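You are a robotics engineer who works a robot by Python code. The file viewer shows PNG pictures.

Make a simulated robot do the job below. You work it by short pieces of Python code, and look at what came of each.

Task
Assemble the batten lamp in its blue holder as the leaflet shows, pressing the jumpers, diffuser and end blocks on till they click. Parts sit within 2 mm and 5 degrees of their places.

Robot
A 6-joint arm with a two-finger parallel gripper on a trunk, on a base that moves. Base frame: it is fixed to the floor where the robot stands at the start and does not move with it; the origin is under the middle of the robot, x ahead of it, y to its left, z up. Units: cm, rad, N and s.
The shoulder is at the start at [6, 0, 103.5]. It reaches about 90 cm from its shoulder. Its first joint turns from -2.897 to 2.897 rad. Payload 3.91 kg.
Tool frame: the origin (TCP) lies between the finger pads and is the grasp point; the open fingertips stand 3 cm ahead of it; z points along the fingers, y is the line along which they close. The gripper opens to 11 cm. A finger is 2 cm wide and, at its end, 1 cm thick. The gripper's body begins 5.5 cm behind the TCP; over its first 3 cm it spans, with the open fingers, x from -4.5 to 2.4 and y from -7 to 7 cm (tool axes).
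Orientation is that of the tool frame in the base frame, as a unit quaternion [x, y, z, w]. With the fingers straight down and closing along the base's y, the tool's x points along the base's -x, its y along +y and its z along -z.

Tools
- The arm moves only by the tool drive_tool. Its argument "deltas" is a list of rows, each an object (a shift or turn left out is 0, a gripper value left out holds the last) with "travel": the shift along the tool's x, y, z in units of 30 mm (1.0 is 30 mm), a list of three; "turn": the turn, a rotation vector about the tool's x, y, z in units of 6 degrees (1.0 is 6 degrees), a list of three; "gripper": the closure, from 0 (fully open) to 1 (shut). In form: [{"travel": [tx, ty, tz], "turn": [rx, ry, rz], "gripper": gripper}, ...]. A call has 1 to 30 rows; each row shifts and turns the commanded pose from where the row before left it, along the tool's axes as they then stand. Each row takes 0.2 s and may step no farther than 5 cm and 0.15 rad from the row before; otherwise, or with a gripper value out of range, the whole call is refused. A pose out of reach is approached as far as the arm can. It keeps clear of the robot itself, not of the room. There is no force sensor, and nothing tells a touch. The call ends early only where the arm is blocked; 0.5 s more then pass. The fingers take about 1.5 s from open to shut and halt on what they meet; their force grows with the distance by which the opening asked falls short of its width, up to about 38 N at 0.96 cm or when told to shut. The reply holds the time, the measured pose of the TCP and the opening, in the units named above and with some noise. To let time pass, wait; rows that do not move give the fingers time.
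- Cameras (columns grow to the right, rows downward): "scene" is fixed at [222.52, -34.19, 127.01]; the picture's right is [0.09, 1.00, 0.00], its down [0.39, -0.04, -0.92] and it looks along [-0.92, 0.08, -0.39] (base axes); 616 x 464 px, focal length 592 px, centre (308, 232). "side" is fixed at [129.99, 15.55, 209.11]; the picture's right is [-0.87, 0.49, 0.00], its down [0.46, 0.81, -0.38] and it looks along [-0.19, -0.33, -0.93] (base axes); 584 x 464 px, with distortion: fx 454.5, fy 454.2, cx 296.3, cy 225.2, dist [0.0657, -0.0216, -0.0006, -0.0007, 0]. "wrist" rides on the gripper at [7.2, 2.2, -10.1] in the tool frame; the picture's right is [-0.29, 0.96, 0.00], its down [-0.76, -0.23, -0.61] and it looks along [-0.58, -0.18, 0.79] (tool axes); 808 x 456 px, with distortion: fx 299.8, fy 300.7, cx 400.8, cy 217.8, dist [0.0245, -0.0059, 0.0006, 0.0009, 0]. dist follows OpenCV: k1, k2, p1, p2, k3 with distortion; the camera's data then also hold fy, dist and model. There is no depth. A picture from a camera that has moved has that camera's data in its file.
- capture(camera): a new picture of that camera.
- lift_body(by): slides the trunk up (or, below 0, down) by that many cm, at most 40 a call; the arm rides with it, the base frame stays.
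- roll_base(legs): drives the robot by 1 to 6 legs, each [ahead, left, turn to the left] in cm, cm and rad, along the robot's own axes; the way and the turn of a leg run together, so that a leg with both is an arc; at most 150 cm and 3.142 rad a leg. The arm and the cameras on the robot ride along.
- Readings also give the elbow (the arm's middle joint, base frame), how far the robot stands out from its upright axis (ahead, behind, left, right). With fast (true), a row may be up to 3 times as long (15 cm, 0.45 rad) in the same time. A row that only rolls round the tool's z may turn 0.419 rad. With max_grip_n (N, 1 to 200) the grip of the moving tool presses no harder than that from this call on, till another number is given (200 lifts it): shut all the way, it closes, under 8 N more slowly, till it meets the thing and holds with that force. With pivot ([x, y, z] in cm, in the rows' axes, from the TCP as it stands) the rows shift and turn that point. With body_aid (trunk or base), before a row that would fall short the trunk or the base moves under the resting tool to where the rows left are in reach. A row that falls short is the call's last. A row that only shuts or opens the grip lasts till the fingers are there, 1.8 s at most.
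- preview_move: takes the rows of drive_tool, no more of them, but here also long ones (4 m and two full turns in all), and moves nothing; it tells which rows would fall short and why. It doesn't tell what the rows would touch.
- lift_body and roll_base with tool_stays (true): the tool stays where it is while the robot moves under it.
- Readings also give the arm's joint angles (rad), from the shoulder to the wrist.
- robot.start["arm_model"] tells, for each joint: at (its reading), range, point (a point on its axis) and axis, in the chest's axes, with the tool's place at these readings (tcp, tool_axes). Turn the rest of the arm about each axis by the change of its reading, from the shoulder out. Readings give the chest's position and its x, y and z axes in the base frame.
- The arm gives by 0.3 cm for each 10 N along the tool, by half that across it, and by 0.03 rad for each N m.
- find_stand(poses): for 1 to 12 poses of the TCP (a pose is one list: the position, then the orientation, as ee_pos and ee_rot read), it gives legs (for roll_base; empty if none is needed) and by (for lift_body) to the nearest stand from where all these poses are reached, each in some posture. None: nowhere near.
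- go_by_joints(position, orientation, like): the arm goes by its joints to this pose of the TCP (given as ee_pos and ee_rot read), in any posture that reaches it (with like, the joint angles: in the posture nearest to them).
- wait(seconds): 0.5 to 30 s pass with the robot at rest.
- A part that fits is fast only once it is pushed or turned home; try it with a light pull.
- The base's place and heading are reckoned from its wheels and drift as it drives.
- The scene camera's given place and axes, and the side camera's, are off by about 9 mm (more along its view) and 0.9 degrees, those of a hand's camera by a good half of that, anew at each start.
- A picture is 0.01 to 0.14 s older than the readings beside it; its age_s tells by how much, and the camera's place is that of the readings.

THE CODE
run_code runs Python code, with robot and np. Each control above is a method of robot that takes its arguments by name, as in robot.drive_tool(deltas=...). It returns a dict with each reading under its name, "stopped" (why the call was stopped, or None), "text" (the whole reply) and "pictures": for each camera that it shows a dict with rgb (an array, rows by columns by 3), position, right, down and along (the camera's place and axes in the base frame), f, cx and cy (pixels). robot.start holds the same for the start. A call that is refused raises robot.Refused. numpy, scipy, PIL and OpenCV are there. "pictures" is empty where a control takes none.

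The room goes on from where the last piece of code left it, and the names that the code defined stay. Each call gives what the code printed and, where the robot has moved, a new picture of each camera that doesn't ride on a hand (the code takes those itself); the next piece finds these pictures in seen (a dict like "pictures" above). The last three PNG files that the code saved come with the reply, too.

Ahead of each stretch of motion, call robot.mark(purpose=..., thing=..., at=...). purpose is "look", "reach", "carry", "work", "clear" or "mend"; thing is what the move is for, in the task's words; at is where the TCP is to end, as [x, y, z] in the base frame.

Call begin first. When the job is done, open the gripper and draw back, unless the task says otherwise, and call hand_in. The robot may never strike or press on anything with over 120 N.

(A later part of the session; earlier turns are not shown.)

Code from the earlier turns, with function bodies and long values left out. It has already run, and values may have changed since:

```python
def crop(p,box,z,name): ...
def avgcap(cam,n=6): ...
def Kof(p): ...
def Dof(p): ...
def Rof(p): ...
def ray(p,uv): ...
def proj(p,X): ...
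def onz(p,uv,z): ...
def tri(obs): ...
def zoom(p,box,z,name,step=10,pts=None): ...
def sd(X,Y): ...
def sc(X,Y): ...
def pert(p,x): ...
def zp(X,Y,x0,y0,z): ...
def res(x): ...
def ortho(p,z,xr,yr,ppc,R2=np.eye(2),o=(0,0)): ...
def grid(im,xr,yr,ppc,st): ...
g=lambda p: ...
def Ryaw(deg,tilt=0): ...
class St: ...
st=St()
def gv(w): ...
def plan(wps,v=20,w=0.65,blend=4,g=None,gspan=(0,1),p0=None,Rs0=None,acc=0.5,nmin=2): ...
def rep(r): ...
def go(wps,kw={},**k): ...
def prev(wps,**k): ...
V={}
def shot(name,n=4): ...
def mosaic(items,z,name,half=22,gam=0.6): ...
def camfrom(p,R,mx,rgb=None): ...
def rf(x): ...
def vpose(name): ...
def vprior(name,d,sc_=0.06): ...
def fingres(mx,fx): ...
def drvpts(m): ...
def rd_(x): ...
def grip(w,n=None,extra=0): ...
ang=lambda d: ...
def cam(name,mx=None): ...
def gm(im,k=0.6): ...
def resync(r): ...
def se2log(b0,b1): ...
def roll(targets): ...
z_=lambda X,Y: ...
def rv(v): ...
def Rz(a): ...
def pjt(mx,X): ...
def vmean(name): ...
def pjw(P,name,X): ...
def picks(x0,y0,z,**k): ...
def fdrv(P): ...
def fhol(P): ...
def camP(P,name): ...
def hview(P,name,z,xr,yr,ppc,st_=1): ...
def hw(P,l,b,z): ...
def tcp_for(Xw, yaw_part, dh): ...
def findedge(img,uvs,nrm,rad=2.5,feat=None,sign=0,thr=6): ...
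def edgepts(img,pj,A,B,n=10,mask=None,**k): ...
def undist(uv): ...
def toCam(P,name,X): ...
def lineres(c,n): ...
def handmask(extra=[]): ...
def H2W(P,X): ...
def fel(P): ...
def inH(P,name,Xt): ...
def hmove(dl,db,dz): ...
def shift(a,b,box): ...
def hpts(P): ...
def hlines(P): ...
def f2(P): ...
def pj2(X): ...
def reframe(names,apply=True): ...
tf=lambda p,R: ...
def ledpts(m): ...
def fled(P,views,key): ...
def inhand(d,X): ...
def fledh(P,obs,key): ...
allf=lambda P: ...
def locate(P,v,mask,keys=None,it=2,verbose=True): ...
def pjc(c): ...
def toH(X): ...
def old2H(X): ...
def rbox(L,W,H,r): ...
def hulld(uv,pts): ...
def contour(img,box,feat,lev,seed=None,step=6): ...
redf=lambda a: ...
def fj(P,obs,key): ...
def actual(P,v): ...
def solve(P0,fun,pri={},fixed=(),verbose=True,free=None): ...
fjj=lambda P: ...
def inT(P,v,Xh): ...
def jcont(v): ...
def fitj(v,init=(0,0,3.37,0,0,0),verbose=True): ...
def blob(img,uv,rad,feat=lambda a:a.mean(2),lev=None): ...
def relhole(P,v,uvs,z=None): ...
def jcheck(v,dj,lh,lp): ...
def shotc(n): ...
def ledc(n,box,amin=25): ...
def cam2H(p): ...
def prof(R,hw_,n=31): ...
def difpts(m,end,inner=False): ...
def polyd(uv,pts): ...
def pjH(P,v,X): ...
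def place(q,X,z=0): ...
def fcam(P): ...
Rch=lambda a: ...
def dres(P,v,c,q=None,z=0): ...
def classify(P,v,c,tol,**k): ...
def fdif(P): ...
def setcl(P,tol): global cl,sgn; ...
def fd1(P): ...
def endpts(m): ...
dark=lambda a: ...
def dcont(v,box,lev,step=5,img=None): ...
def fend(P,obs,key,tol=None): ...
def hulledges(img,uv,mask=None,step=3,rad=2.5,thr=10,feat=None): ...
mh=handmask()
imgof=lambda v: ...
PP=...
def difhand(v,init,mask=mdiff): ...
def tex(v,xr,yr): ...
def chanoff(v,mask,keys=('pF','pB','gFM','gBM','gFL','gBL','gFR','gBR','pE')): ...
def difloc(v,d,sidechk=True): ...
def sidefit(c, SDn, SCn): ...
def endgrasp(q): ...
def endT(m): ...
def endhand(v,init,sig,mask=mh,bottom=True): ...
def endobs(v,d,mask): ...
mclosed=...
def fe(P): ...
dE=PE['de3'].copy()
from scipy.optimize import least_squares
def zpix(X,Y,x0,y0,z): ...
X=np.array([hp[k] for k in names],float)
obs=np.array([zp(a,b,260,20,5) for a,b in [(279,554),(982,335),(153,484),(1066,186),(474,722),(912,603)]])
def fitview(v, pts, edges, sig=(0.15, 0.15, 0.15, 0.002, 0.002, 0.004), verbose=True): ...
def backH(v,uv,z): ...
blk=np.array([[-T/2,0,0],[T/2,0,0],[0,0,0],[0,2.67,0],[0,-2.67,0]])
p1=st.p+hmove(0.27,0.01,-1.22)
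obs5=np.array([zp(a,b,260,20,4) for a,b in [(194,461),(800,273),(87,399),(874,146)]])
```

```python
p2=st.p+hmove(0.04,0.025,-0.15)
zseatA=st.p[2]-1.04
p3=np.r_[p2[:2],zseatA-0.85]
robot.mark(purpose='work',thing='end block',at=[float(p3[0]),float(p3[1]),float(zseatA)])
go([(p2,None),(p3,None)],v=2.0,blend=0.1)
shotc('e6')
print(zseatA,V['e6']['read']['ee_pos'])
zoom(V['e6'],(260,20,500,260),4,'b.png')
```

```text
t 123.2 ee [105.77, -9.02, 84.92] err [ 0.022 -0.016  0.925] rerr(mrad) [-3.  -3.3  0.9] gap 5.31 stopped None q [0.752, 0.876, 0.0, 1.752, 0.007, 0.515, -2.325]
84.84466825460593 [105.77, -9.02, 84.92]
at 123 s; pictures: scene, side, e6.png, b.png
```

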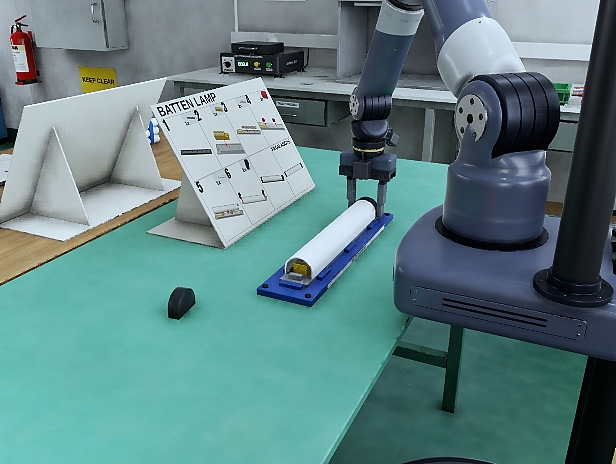

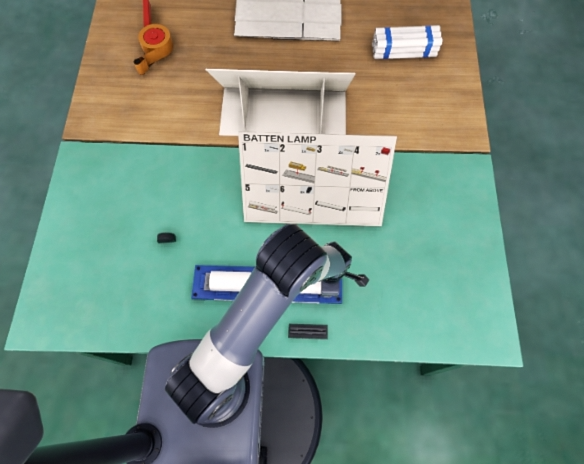

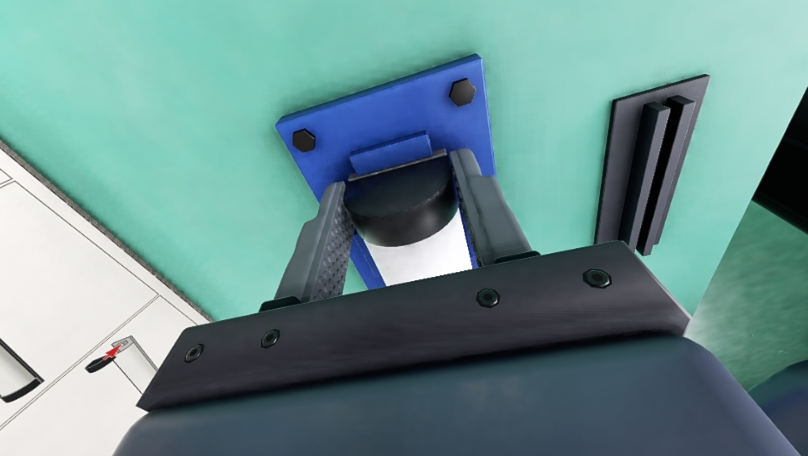

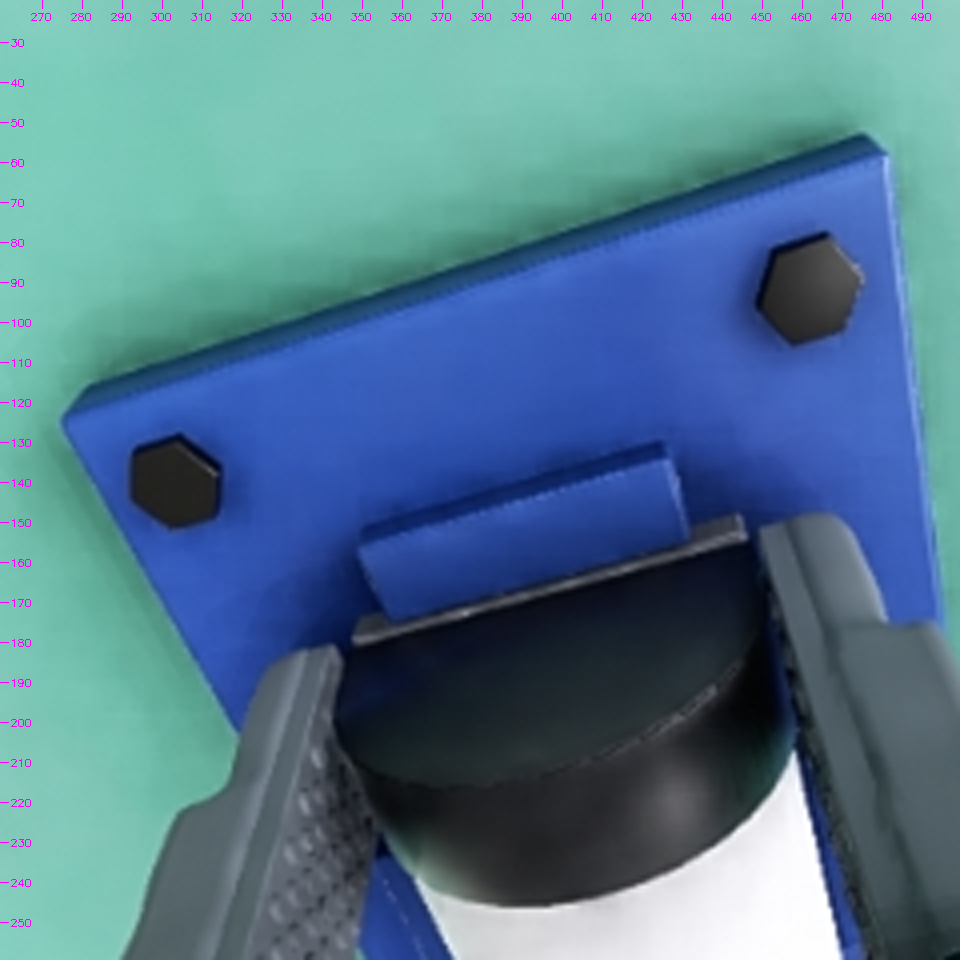

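```python
PP['v_e6']=np.zeros(6)
obs6=np.array([zp(a,b,260,20,4) for a,b in [(175,485),(811,291),(62,423),(888,156)]])
print(V['e6']['cmd'][0])
fitview('e6',[(X[i],obs6[i]) for i in range(4)],[],sig=(0.2,0.2,0.3,0.003,0.003,0.004))
print(inH(PP,'e6',inhand(dE,blk)))
print(shift(V['e5']['rgb'],V['e6']['rgb'],(350,200,455,250)))
zoom(V['e6'],(340,115,460,195),10,'b.png',10)
```

```text
[105.748  -9.004  84.92 ]
pt [-31.59  -3.91   1.37] [0.68 0.27]
pt [-31.59   3.93   1.37] [-0.6   0.49]
pt [-32.64  -5.01   1.09] [-0.5  -0.32]
pt [-32.64   5.02   1.09] [ 0.41 -0.39]
v [-0.027 -0.013  0.221  0.     0.    -0.   ]
[[-27.344   0.056   2.009]
 [-29.17    0.059   2.004]
 [-28.257   0.057   2.006]
 [-28.262  -2.613   2.01 ]
 [-28.253   2.727   2.003]]
Traceback (most recent call last):
  File "code102", line 6, in <module>
    print(shift(V['e5']['rgb'],V['e6']['rgb'],(350,200,455,250)))
          ~~~~~^^^^^^^^^^^^^^^^^^^^^^^^^^^^^^^^^^^^^^^^^^^^^^^^^
  File "code35", line 7, in shift
    x0,y0,x1,y1=box; A=cv2.cvtColor(V[a]['rgb'],cv2.COLOR_RGB2GRAY).astype('f4'); B=cv2.cvtColor(V[b]['rgb'],cv2.COLOR_RGB2GRAY).astype('f4')
                                    ~^^^
TypeError: unhashable type: 'numpy.ndarray'
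at 123 s; pictures: none, as the robot has not moved
```

```python
from scipy import ndimage as ndi
def align(v0,v1,regs,free=6,sig=(0.3,0.3,0.3,0.004,0.004,0.004),verbose=True):
    # regs: list of (l0,l1,b0,b1,z): planar patches in H; adjust v1 so that it matches v0
    G=[]
    for l0,l1,b0,b1,z in regs:
        L,B=np.meshgrid(np.arange(l0,l1,0.05),np.arange(b0,b1,0.05)); G.append(np.c_[L.ravel(),B.ravel(),np.full(L.size,z)])
    def prep(v):
        im=V[v]['rgb'].astype('f4'); return [ndi.gaussian_filter(im[...,c],0.8) for c in range(3)]
    I0,I1=prep(v0),prep(v1)
    def samp(I,uv): return np.stack([ndi.map_coordinates(c,[uv[:,1],uv[:,0]],order=1) for c in I],1)
    S0=[samp(I0,pjH(PP,v0,g)) for g in G]
    sig=np.array(sig)
    def res(x):
        PP['v_'+v1]=x; r=[]
        for g,s0 in zip(G,S0):
            s=samp(I1,pjH(PP,v1,g)); a=s-s.mean(0); b=s0-s0.mean(0); k=(a*b).sum()/(a*a).sum()
            r.append((a*k-b).ravel()/20)
        return np.r_[np.concatenate(r),x/sig]
    x0=PP['v_'+v1].copy()
    s=least_squares(res,x0,x_scale=sig,diff_step=None,method='lm'); PP['v_'+v1]=s.x
    if verbose: print(v1,s.x.round(4),np.sqrt(np.mean(s.fun**2))*20)
regsR=[(-32.35,-30.85,3.2,4.7,1.37),(-32.35,-30.85,-4.7,-3.2,1.37),(-31,-29.5,4.7,5.3,1.09),(-31,-29.5,-5.3,-4.7,1.09),(-32.75,-32.4,-5.2,5.2,1.09)]
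for v in ['e4','e6']:
    align('e5',v,regsR)
    print(inH(PP,v,inhand(dE,blk))[2])
print(inH(PP,'e5',inhand(dE,blk))[2])
print(shift('e5','e6',(350,200,455,250)))
for v in ['e1','e2','e3','e4','e5','e6']:
    if v in V: print(v,V[v]['cmd'][0],V[v]['read']['ee_pos'],V[v]['read']['finger_gap'])
zoom(V['e6'],(340,115,460,195),10,'b.png',10)
```

```text
e4 [ 0.011 -0.     0.153  0.    -0.001  0.002] 3.7720184397004273
[-28.55   0.06   4.12]
e6 [-0.018 -0.01   0.24   0.001 -0.     0.002] 3.3830669342190434
[-28.251   0.067   2.026]
[-28.3     0.039   2.862]
(array([-0.06,  0.17]), 0.981)
e1 [109.014 -28.623  87.17 ] [109.18, -28.81, 87.09] 7.44
e2 [108.924 -28.553  83.198] [108.86, -28.59, 83.1] 6.9
e3 [108.924 -28.553  83.198] [108.9, -28.63, 83.13] 5.31
e4 [105.466  -8.871  87.105] [105.47, -8.92, 87.11] 5.31
e5 [105.701  -9.005  85.885] [105.59, -9.13, 85.9] 5.31
e6 [105.748  -9.004  84.92 ] [105.77, -9.02, 84.92] 5.31
at 123 s; pictures: b.png
```

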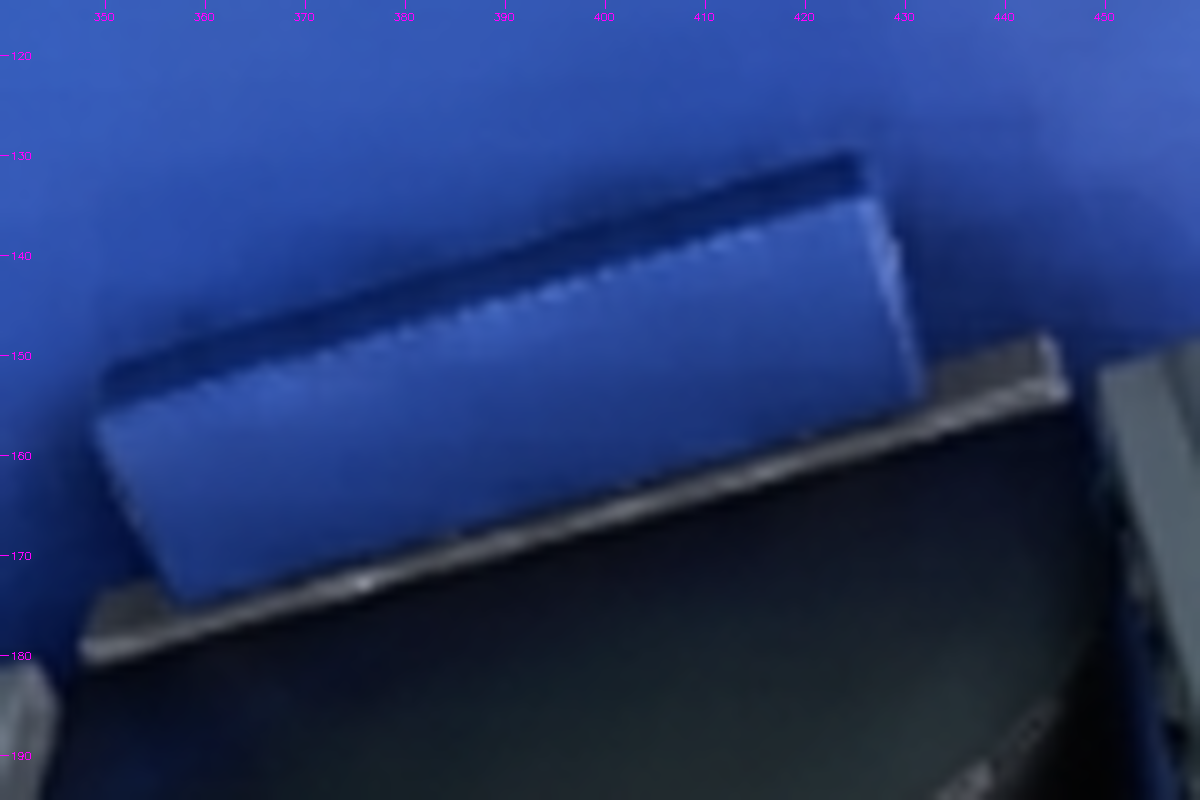

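```python
p4=st.p+np.array([0,0,-0.4])
go([(p4,None)],v=1.5)
shotc('e7')
PP['v_e7']=PP['v_e6'].copy()
align('e5','e7',regsR)
print(inH(PP,'e7',inhand(dE,blk))[2], shift('e6','e7',(350,200,455,250)))
zoom(V['e7'],(340,115,460,195),10,'b.png',10)
```

```text
t 124.1 ee [105.77, -9.03, 84.88] err [ 0.022 -0.026  1.285] rerr(mrad) [-1.9  0.5  4.7] gap 5.3 stopped None q [0.752, 0.878, 0.0, 1.752, 0.002, 0.511, -2.32]
e7 [-0.034 -0.027  0.169 -0.    -0.005  0.   ] 3.6578581434477027
[-28.266   0.061   2.012] (array([0.21, 0.42]), 0.995)
at 124 s; pictures: scene, side, e7.png, b.png
```

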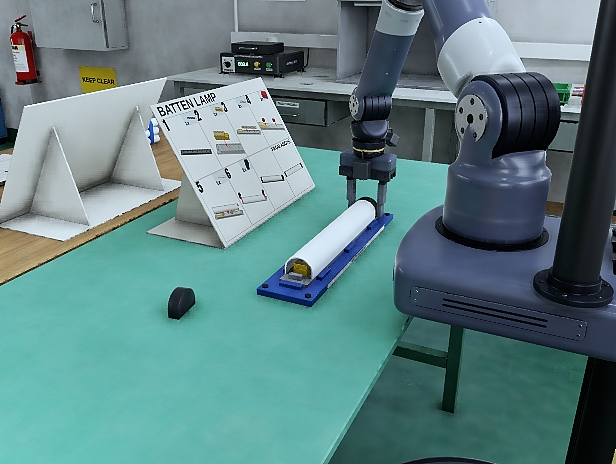

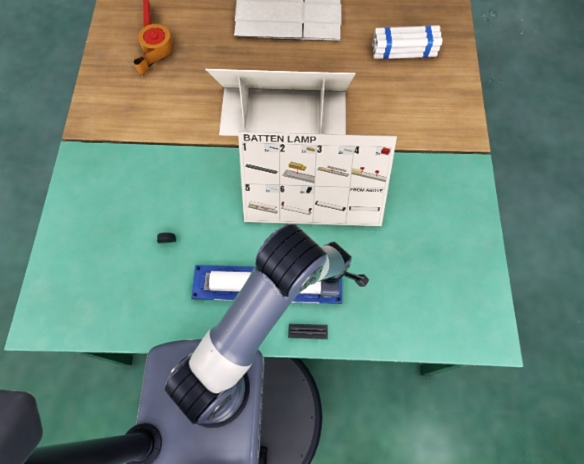

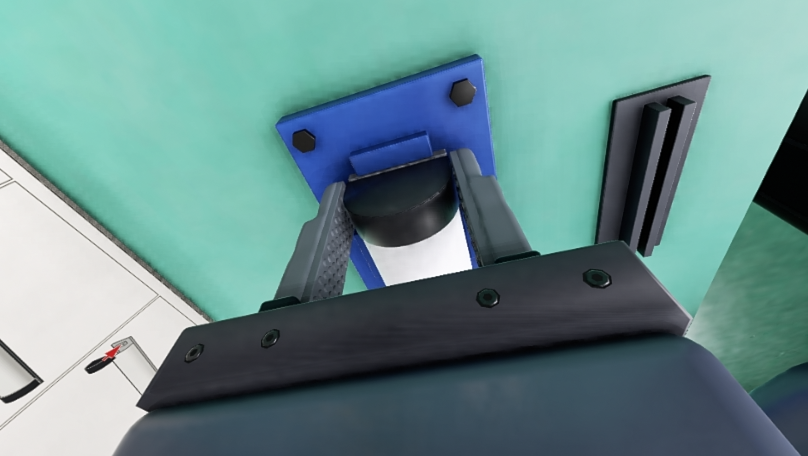

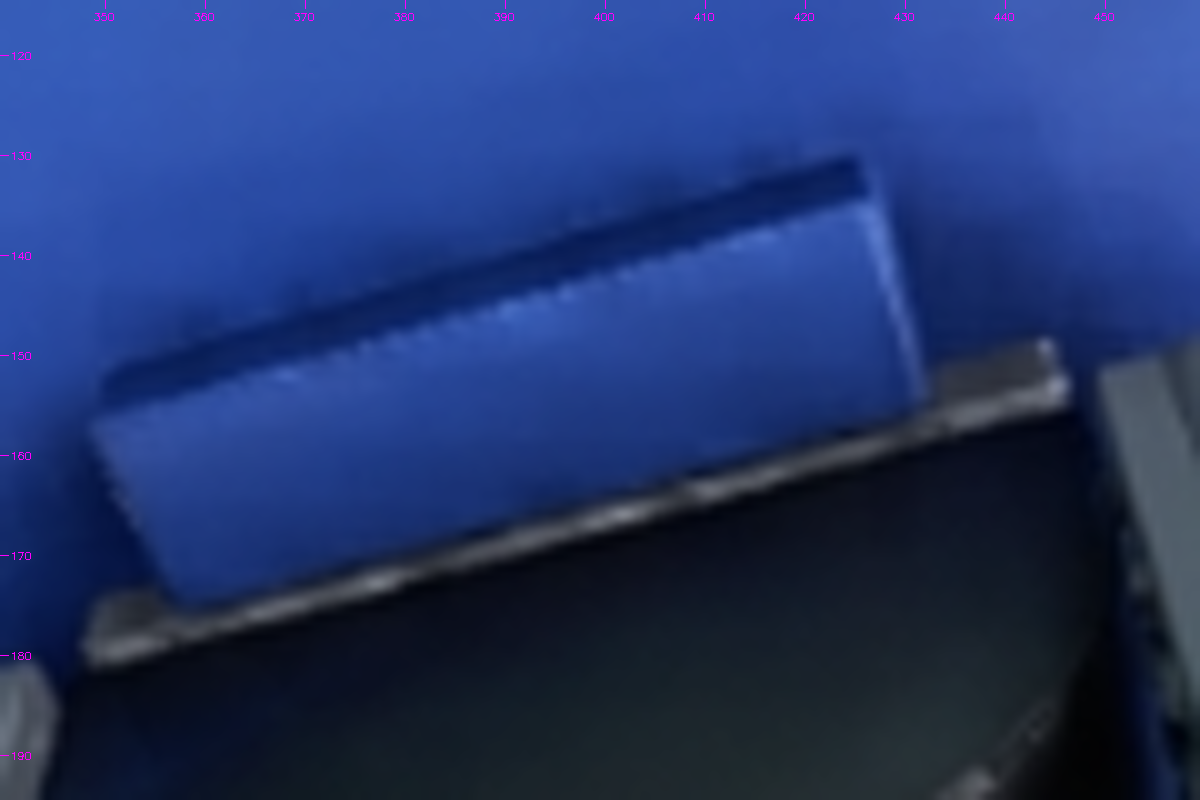

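```python
zA=84.90
p5=np.r_[st.p[:2],zA+0.35]
go([(p5,None)],v=2.0)
shotc('e8')
PP['v_e8']=PP['v_e6'].copy()
align('e5','e8',regsR)
print(inH(PP,'e8',inhand(dE,blk))[2], shift('e7','e8',(350,200,455,250)))
zoom(V['e8'],(340,115,460,195),10,'b.png',10)
```

```text
t 125.8 ee [105.71, -9.23, 85.11] err [-0.038 -0.226 -0.14 ] rerr(mrad) [3.  3.3 4.7] gap 5.3 stopped None q [0.747, 0.867, 0.0, 1.761, -0.009, 0.51, -2.307]
e8 [-0.042 -0.015  0.168  0.004 -0.005  0.002] 3.6601314984656863
[-28.256   0.017   2.188] (array([0.02, 0.05]), 0.999)
at 126 s; pictures: scene, side, e8.png, b.png
```

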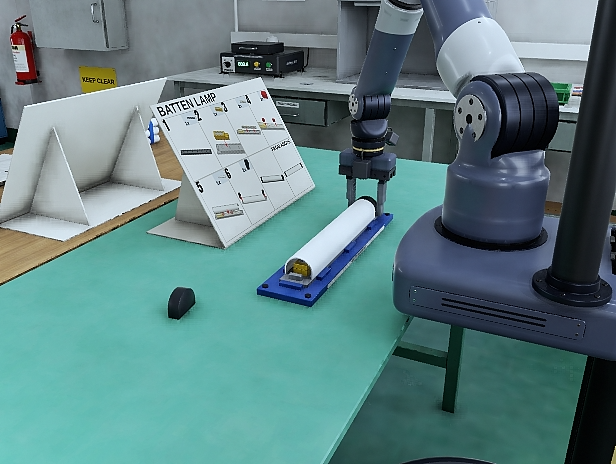

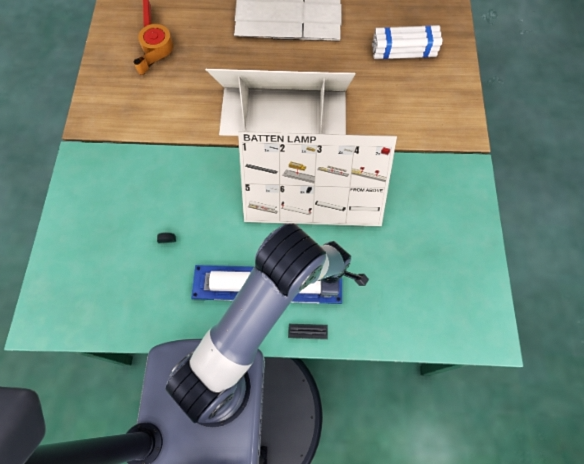

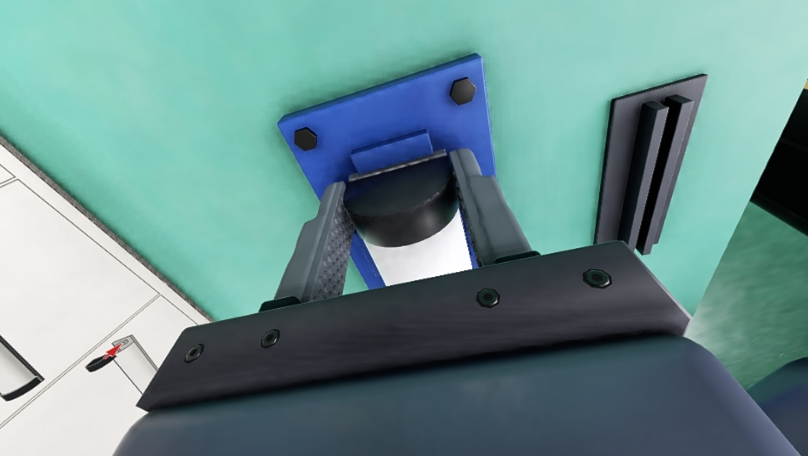

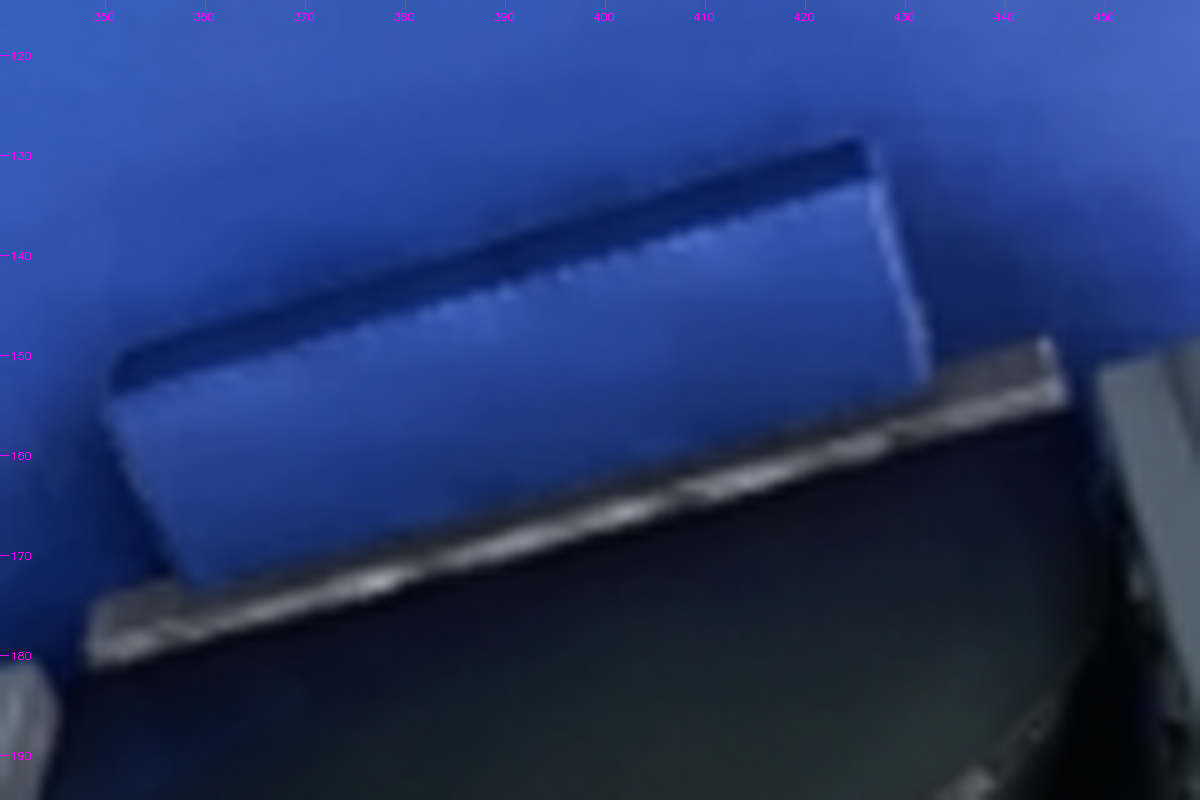

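```python
go([(np.r_[st.p[:2],zA-0.07],None)],v=2.0)
pup=np.r_[st.p[:2],zA+5.5]
robot.mark(purpose='clear',thing='end block',at=[float(x) for x in pup])
grip(7.3)
go([(pup,None)],v=10.0)
shot('e9')
zoom(V['e9'],(300,40,500,240),5,'b.png',10)
pE,RE=endgrasp(PP['EB']); print(pE,RE.as_quat(),toH(pE))
```

```text
t 126.9 ee [105.72, -9.18, 84.98] err [-0.028 -0.176  0.15 ] rerr(mrad) [-1.4  2.5  2.8] gap 5.3 stopped None q [0.75, 0.873, 0.0, 1.758, 0.0, 0.51, -2.318]
t 127.9 ee [105.59, -9.18, 84.78] err [-0.158 -0.176 -0.05 ] rerr(mrad) [0.  0.  2.8] gap 7.34 stopped None q [0.752, 0.876, 0.0, 1.758, 0.0, 0.506, -2.32]
t 129.5 ee [105.71, -9.25, 90.42] err [-0.038 -0.246  0.02 ] rerr(mrad) [0.  0.  2.8] gap 7.34 stopped None q [0.75, 0.733, 0.0, 1.77, 0.0, 0.639, -2.316]
[140.137 -45.208  83.22 ] [0.84  0.542 0.    0.   ] [[ 19.822 -12.636   3.33 ]]
at 130 s; pictures: scene, side, e9.png, b.png
```

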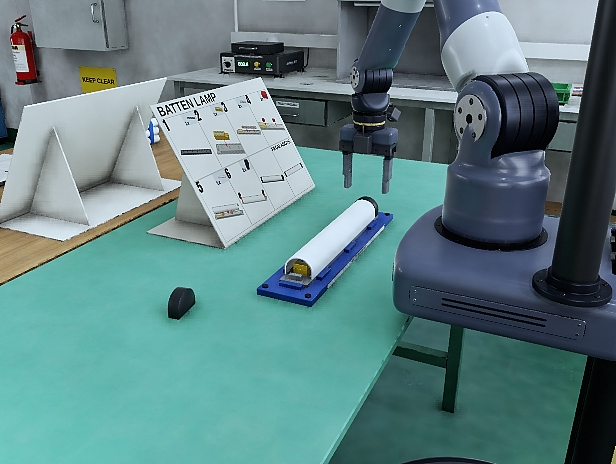

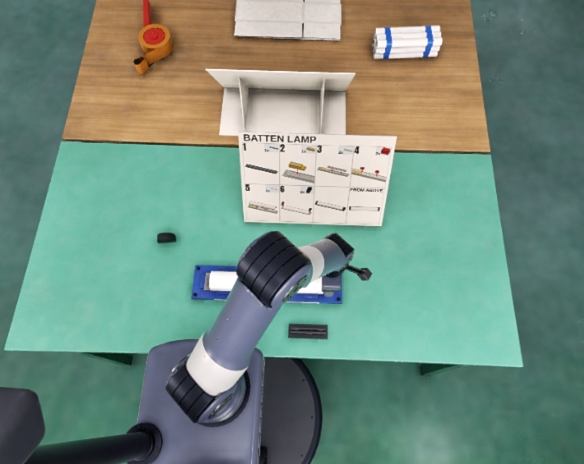

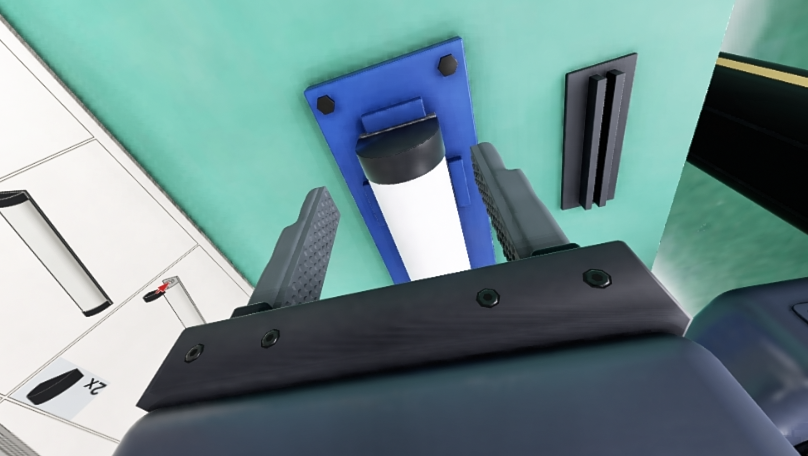

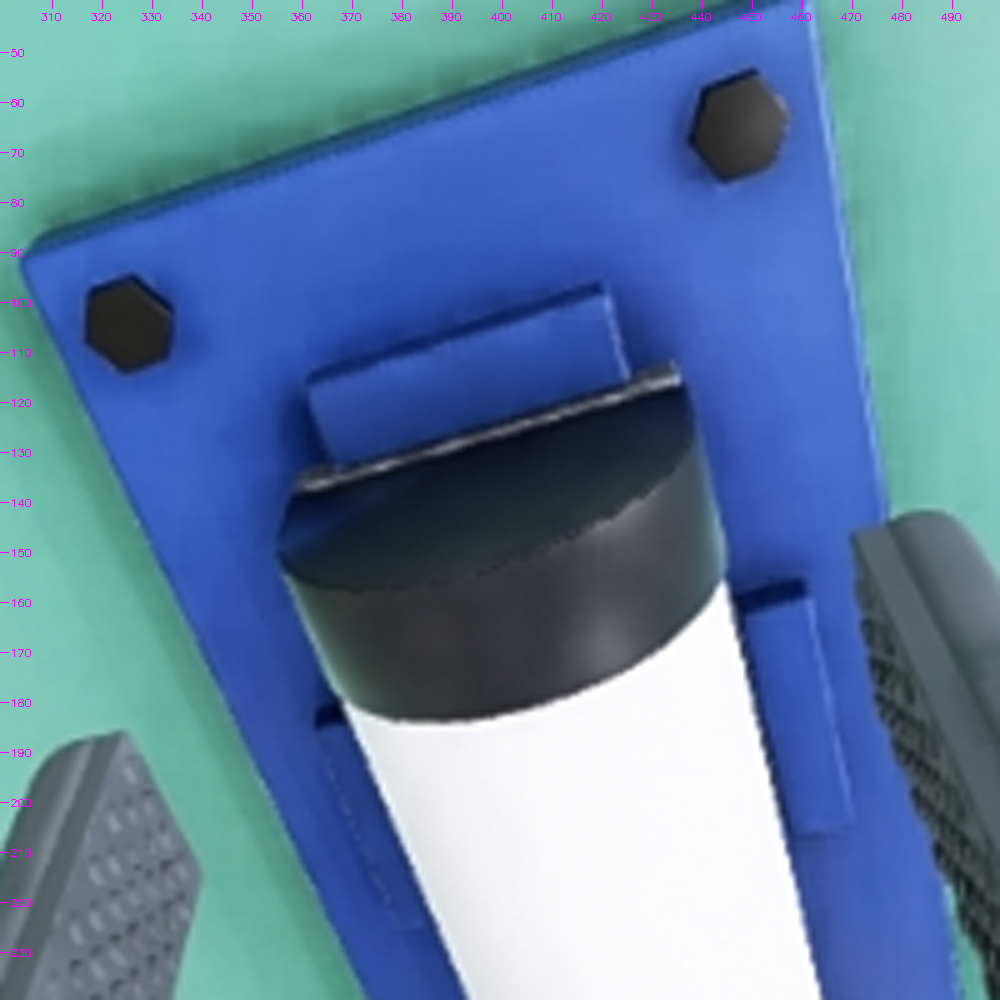

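```python
ppre=pE+np.array([0,0,4.0])
mid=hw(PP,12.0,-9.0,10.3)
from scipy.spatial.transform import Rotation as Rot, Slerp
sl=Slerp([0,1],Rot.concatenate([st.R,RE]))
wB=[(mid,sl(0.92)),(ppre+np.array([0,0,1.2]),RE),(ppre,RE)]
print(toH(st.p),toH(mid),toH(ppre))
pLB,RLB=tcp_for(hw(PP,5.84,0.02,1.82),PP['H'][2]+np.pi,dE) if isinstance(tcp_for(hw(PP,5.84,0.02,1.82),PP['H'][2]+np.pi,dE),tuple) else (None,None)
print(pLB,RLB.as_matrix().round(3),toH(pLB))
p_,R_=tcp_for(hw(PP,5.84,0.02,1.82),PP['H'][2],dE); print(p_,R_.as_matrix().round(3),toH(p_))
print(RE.as_matrix().round(3))
print(prev(wB))
```

```text
[[-28.455   0.117  10.51 ]] [[12.  -9.  10.3]] [[ 19.822 -12.636   7.33 ]]
[134.736 -26.993  84.955] [[-0.851  0.525  0.   ]
 [ 0.525  0.851  0.   ]
 [ 0.     0.    -1.   ]] [[5.661 0.03  5.065]]
[135.031 -27.198  84.955] [[ 0.851 -0.525  0.   ]
 [-0.525 -0.851 -0.   ]
 [ 0.     0.    -1.   ]] [[6.019 0.01  5.065]]
[[ 0.412  0.911  0.   ]
 [ 0.911 -0.412  0.   ]
 [ 0.     0.    -1.   ]]
16 every row is in reach
None
at 130 s; pictures: scene, side
```

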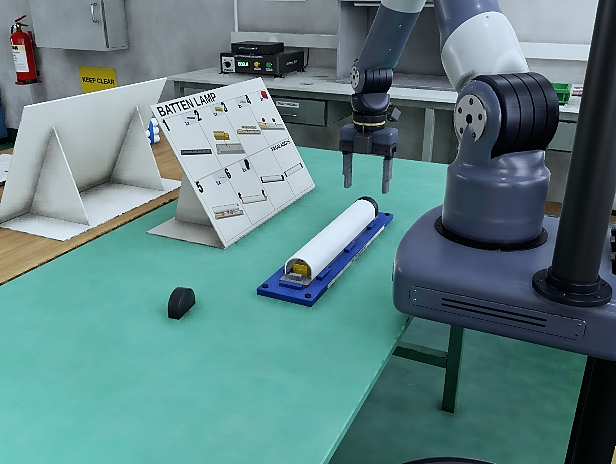

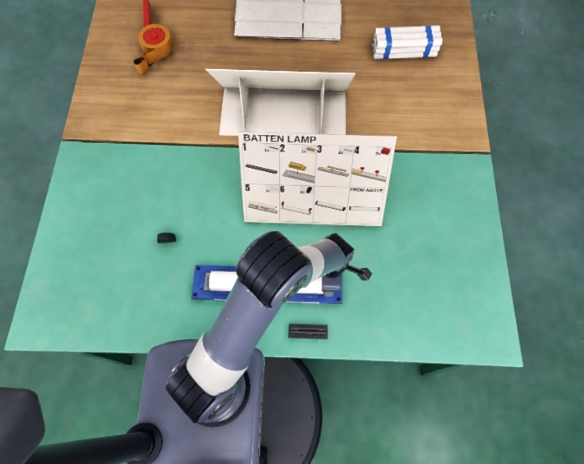

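```python
prev(wB+[(pE,RE),(pE+np.array([0,0,4]),RE),(p_+np.array([0,0,3]),R_),(p_,R_)])
robot.mark(purpose='reach',thing='end block',at=[float(x) for x in pE])
go(wB)
shot('f1')
zoom(V['f1'],(300,100,500,260),5,'b.png',10)
```

```text
32 every row is in reach
t 133.8 ee [140.34, -45.24, 87.22] err [ 0.203 -0.032  0.   ] rerr(mrad) [-0.6 -2.8  1.4] gap 7.34 stopped None q [-0.466, 0.916, 0.0, 1.51, 0.002, 0.714, 0.337]
at 134 s; pictures: scene, side, f1.png, b.png
```

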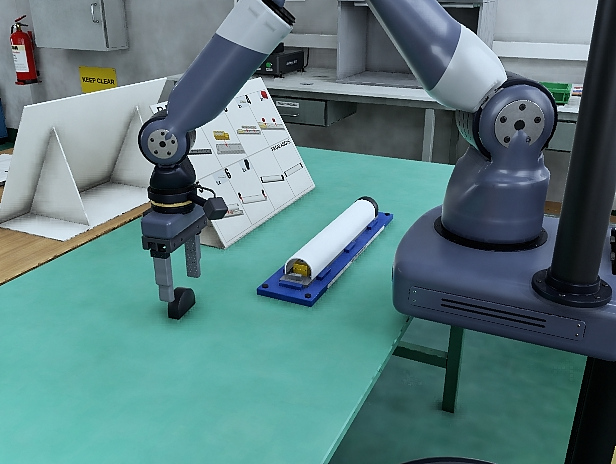

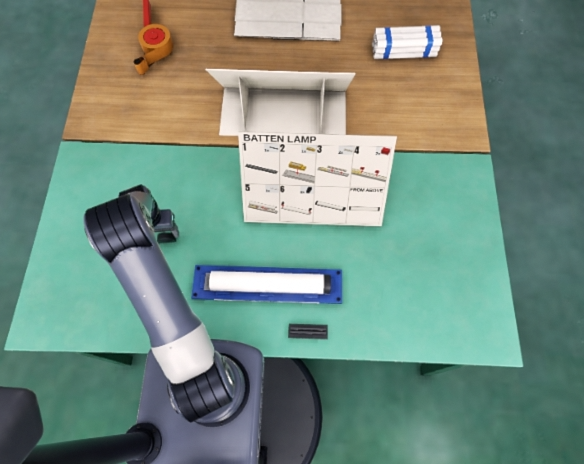

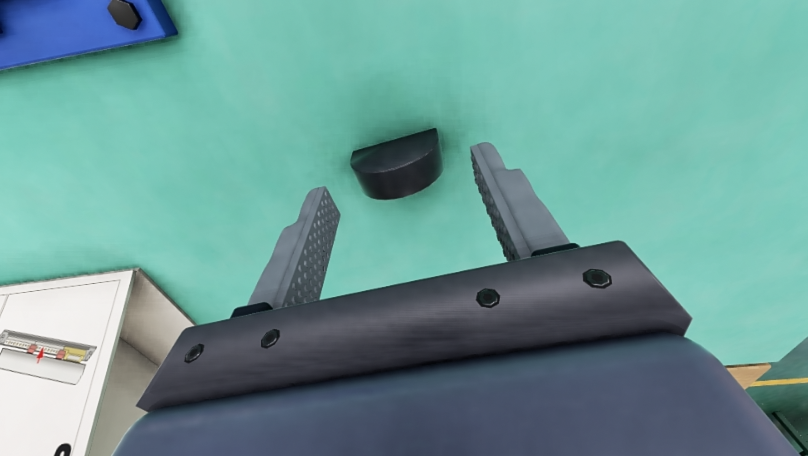

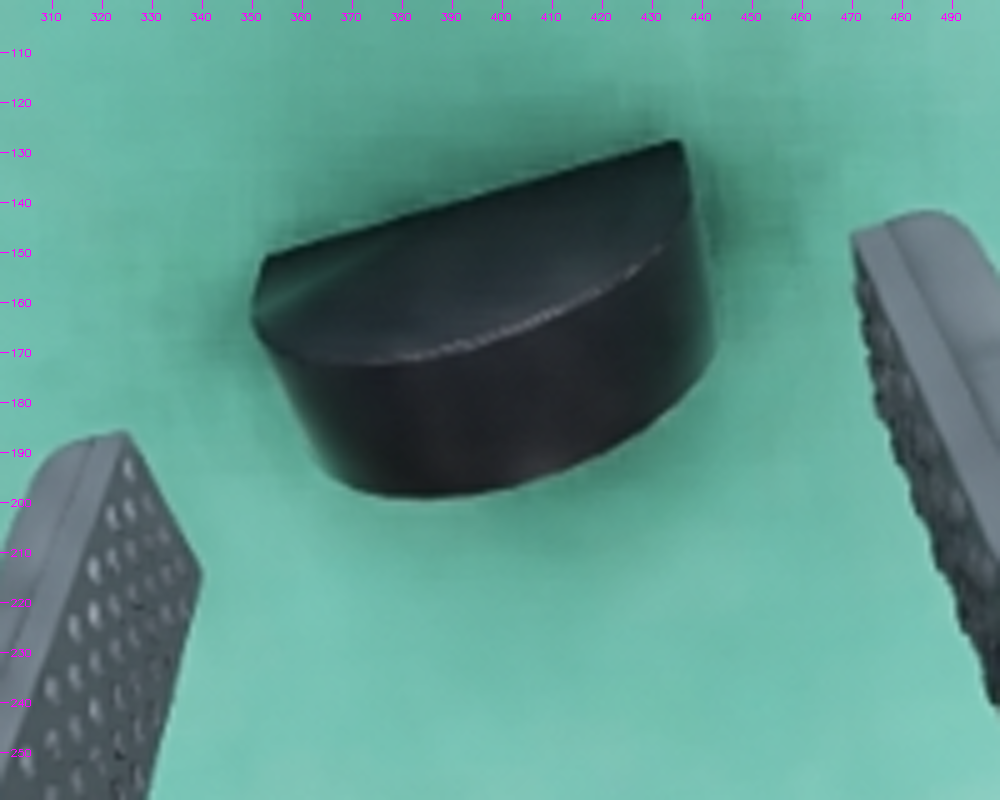

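```python
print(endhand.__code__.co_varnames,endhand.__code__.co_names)
sg=[0.5,0.5,0.5,0.003,0.003,0.1]
dB1=endhand('f1',[-0.25,0,7.33,0,0,0],sg,mh); print(dB1)
dA1=endhand('e1',[-0.25,0,7.33,0,0,0],sg,mh); print(dA1)
for v in ['e2','e3']:
    print(v,endhand(v,[-0.25,0,3.33,0,0,0],sg,mh if v=='e2' else mclosed))
```

```text
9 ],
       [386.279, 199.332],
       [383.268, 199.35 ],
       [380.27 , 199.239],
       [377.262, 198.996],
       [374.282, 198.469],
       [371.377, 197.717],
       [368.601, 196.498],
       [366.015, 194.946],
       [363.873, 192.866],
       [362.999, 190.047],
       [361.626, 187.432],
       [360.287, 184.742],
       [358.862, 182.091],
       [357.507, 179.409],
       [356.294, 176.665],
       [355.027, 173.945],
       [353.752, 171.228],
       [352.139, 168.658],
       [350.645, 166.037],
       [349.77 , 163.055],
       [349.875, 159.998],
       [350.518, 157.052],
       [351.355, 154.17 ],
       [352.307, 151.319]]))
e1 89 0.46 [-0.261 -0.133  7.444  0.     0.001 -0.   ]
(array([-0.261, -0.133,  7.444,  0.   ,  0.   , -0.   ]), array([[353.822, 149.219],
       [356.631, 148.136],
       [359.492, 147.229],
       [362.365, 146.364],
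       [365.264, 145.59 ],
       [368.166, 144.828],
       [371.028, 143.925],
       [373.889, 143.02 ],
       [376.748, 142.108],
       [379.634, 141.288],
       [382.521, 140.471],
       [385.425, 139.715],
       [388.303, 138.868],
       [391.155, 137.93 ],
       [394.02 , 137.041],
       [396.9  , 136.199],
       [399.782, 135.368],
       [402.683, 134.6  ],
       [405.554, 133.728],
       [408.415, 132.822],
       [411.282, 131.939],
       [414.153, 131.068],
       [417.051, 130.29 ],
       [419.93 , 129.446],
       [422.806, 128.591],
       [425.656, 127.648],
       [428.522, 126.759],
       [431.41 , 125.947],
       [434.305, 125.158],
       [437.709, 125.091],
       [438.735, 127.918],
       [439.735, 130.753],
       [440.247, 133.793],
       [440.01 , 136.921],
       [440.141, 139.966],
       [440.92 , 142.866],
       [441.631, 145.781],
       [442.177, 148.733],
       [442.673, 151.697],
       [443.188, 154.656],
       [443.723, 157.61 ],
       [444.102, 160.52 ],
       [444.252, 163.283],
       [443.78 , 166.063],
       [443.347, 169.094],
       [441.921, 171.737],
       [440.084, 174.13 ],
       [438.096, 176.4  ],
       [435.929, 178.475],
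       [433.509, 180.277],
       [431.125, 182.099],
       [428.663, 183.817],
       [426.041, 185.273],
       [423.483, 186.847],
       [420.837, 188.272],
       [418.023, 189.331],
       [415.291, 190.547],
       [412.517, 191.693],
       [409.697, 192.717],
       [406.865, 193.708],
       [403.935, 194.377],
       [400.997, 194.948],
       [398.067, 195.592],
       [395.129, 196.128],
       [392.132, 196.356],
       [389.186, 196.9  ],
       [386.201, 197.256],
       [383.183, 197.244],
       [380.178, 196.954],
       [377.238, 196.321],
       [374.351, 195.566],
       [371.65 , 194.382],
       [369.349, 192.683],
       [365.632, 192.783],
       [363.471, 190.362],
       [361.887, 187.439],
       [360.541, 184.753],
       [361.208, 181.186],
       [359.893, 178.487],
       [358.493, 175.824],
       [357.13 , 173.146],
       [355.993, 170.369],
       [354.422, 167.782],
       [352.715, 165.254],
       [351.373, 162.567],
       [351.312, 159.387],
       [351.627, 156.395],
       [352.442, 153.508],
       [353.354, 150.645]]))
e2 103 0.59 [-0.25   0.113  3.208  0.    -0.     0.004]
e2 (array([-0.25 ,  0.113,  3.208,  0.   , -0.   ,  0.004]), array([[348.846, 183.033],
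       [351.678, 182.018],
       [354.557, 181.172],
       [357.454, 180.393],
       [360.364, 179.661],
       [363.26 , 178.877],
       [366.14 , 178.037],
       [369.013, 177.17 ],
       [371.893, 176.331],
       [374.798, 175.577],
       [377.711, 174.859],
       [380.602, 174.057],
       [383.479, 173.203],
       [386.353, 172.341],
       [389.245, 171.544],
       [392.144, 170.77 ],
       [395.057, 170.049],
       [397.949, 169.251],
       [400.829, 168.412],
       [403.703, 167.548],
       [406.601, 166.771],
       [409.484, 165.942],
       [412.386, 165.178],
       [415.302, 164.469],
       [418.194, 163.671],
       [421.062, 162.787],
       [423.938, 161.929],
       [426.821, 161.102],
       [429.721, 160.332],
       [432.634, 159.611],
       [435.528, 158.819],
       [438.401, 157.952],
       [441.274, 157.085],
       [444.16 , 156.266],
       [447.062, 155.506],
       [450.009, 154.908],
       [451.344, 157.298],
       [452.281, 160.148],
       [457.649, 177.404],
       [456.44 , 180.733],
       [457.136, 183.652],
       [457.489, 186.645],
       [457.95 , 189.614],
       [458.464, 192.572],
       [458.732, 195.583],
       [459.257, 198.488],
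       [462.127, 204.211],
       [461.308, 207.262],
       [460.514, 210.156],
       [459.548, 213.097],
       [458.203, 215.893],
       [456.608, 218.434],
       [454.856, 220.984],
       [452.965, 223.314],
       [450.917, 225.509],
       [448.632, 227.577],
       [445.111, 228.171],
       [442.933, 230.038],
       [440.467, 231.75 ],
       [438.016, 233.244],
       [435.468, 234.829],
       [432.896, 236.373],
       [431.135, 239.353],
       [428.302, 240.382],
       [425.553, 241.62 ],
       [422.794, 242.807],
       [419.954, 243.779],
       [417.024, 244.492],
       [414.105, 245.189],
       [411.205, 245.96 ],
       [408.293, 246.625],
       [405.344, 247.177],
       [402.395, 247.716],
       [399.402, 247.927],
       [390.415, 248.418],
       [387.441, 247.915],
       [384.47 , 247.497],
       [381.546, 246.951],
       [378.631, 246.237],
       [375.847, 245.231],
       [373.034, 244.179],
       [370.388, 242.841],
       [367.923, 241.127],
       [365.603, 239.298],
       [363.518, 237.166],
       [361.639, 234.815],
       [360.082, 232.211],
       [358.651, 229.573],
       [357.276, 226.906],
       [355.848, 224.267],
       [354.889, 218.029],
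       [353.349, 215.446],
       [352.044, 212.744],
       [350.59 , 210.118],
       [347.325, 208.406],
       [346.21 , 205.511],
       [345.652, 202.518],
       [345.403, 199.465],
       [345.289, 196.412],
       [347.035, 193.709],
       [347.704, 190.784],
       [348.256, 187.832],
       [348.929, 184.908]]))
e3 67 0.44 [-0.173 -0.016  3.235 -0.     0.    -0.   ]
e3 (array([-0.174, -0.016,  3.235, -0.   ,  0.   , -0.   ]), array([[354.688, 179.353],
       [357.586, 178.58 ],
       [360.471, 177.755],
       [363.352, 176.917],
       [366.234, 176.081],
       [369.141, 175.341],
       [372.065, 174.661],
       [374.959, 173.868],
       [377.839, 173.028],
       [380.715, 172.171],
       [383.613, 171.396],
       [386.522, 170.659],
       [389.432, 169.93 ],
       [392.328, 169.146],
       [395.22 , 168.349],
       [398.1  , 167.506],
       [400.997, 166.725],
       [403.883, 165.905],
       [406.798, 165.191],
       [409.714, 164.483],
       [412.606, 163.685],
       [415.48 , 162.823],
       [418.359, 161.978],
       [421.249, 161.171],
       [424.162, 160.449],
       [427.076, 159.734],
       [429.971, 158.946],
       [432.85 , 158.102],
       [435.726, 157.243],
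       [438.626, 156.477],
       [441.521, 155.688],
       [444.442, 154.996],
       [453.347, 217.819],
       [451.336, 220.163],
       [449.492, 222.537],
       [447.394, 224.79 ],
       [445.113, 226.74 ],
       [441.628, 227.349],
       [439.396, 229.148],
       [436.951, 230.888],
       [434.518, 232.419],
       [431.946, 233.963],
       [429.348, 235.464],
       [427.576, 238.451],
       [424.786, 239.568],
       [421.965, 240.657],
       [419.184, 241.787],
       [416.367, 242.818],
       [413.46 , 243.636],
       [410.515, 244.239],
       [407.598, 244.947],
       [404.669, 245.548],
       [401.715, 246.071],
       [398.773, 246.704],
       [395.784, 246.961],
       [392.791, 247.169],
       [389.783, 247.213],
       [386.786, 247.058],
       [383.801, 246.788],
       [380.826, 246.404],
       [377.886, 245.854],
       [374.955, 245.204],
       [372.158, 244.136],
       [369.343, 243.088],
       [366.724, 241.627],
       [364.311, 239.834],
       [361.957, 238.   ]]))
at 134 s; pictures: none, as the robot has not moved
```

```python
print(dB1[0],dA1[0])
zoom(V['f1'],(335,115,455,210),9,'b.png',10,np.r_[pjt(PP['mx'],inhand(dB1[0],endT(PP['me'])))])
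print(V['e1']['cmd'][0],V['e2']['cmd'][0],V['e1']['cmd'][1].inv().apply(V['e2']['cmd'][0]-V['e1']['cmd'][0]))
```

```text
[-0.381 -0.275  7.458 -0.    -0.002 -0.008] [-0.261 -0.133  7.444  0.     0.    -0.   ]
[109.014 -28.623  87.17 ] [108.924 -28.553  83.198] [ 0.036 -0.107  3.972]
at 134 s; pictures: b.png
```

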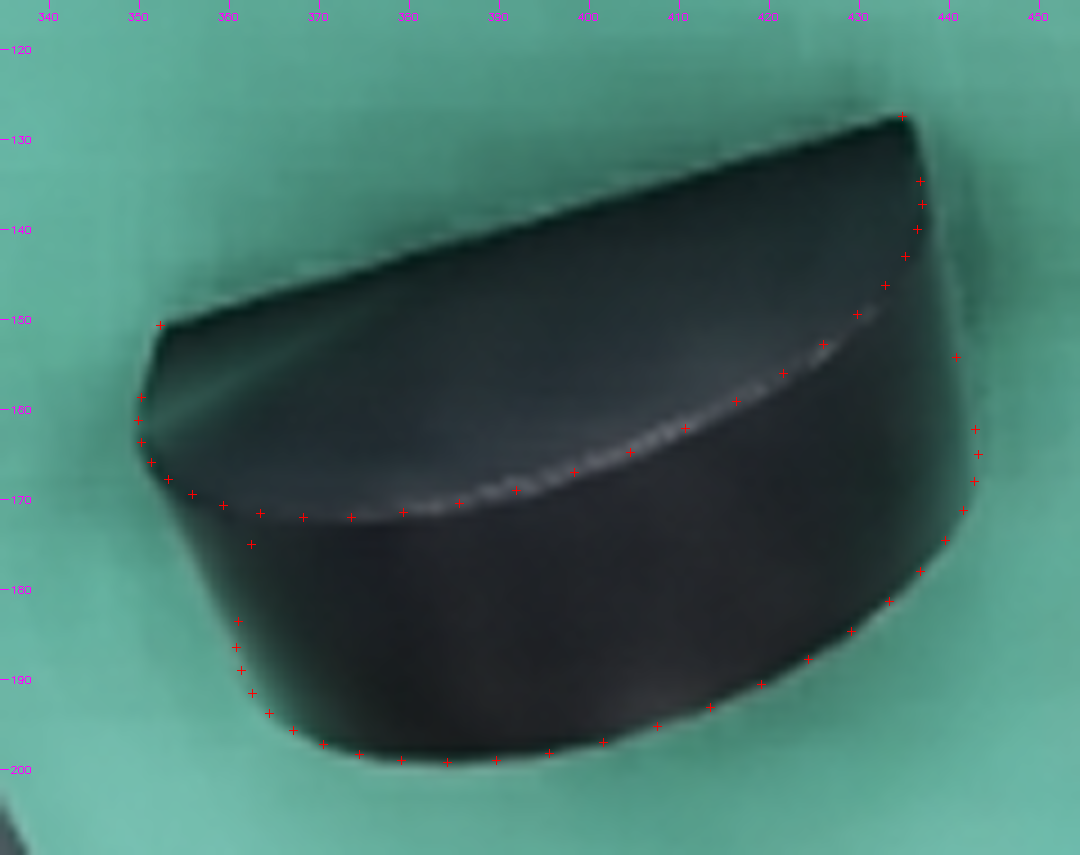

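```python
pg=st.p+st.R.apply([-0.08,-0.12,3.99])
robot.mark(purpose='reach',thing='end block',at=[float(x) for x in pg])
go([(pg,None)],v=8.0,g=gv(6.9))
shot('f2')
r=endhand('f2',[-0.28,0,3.4,0,0,0],sg,mh)[0]
zoom(V['f2'],(300,120,500,280),5,'b.png',10)
```

```text
t 135.3 ee [140.07, -45.33, 83.27] err [ 0.075 -0.098  0.04 ] rerr(mrad) [1.7 1.1 4.2] gap 6.87 stopped None q [-0.463, 1.009, 0.0, 1.492, -0.002, 0.639, 0.337]
f2 97 0.54 [-0.257 -0.106  3.327 -0.001  0.001 -0.007]
at 135 s; pictures: scene, side, f2.png, b.png
```

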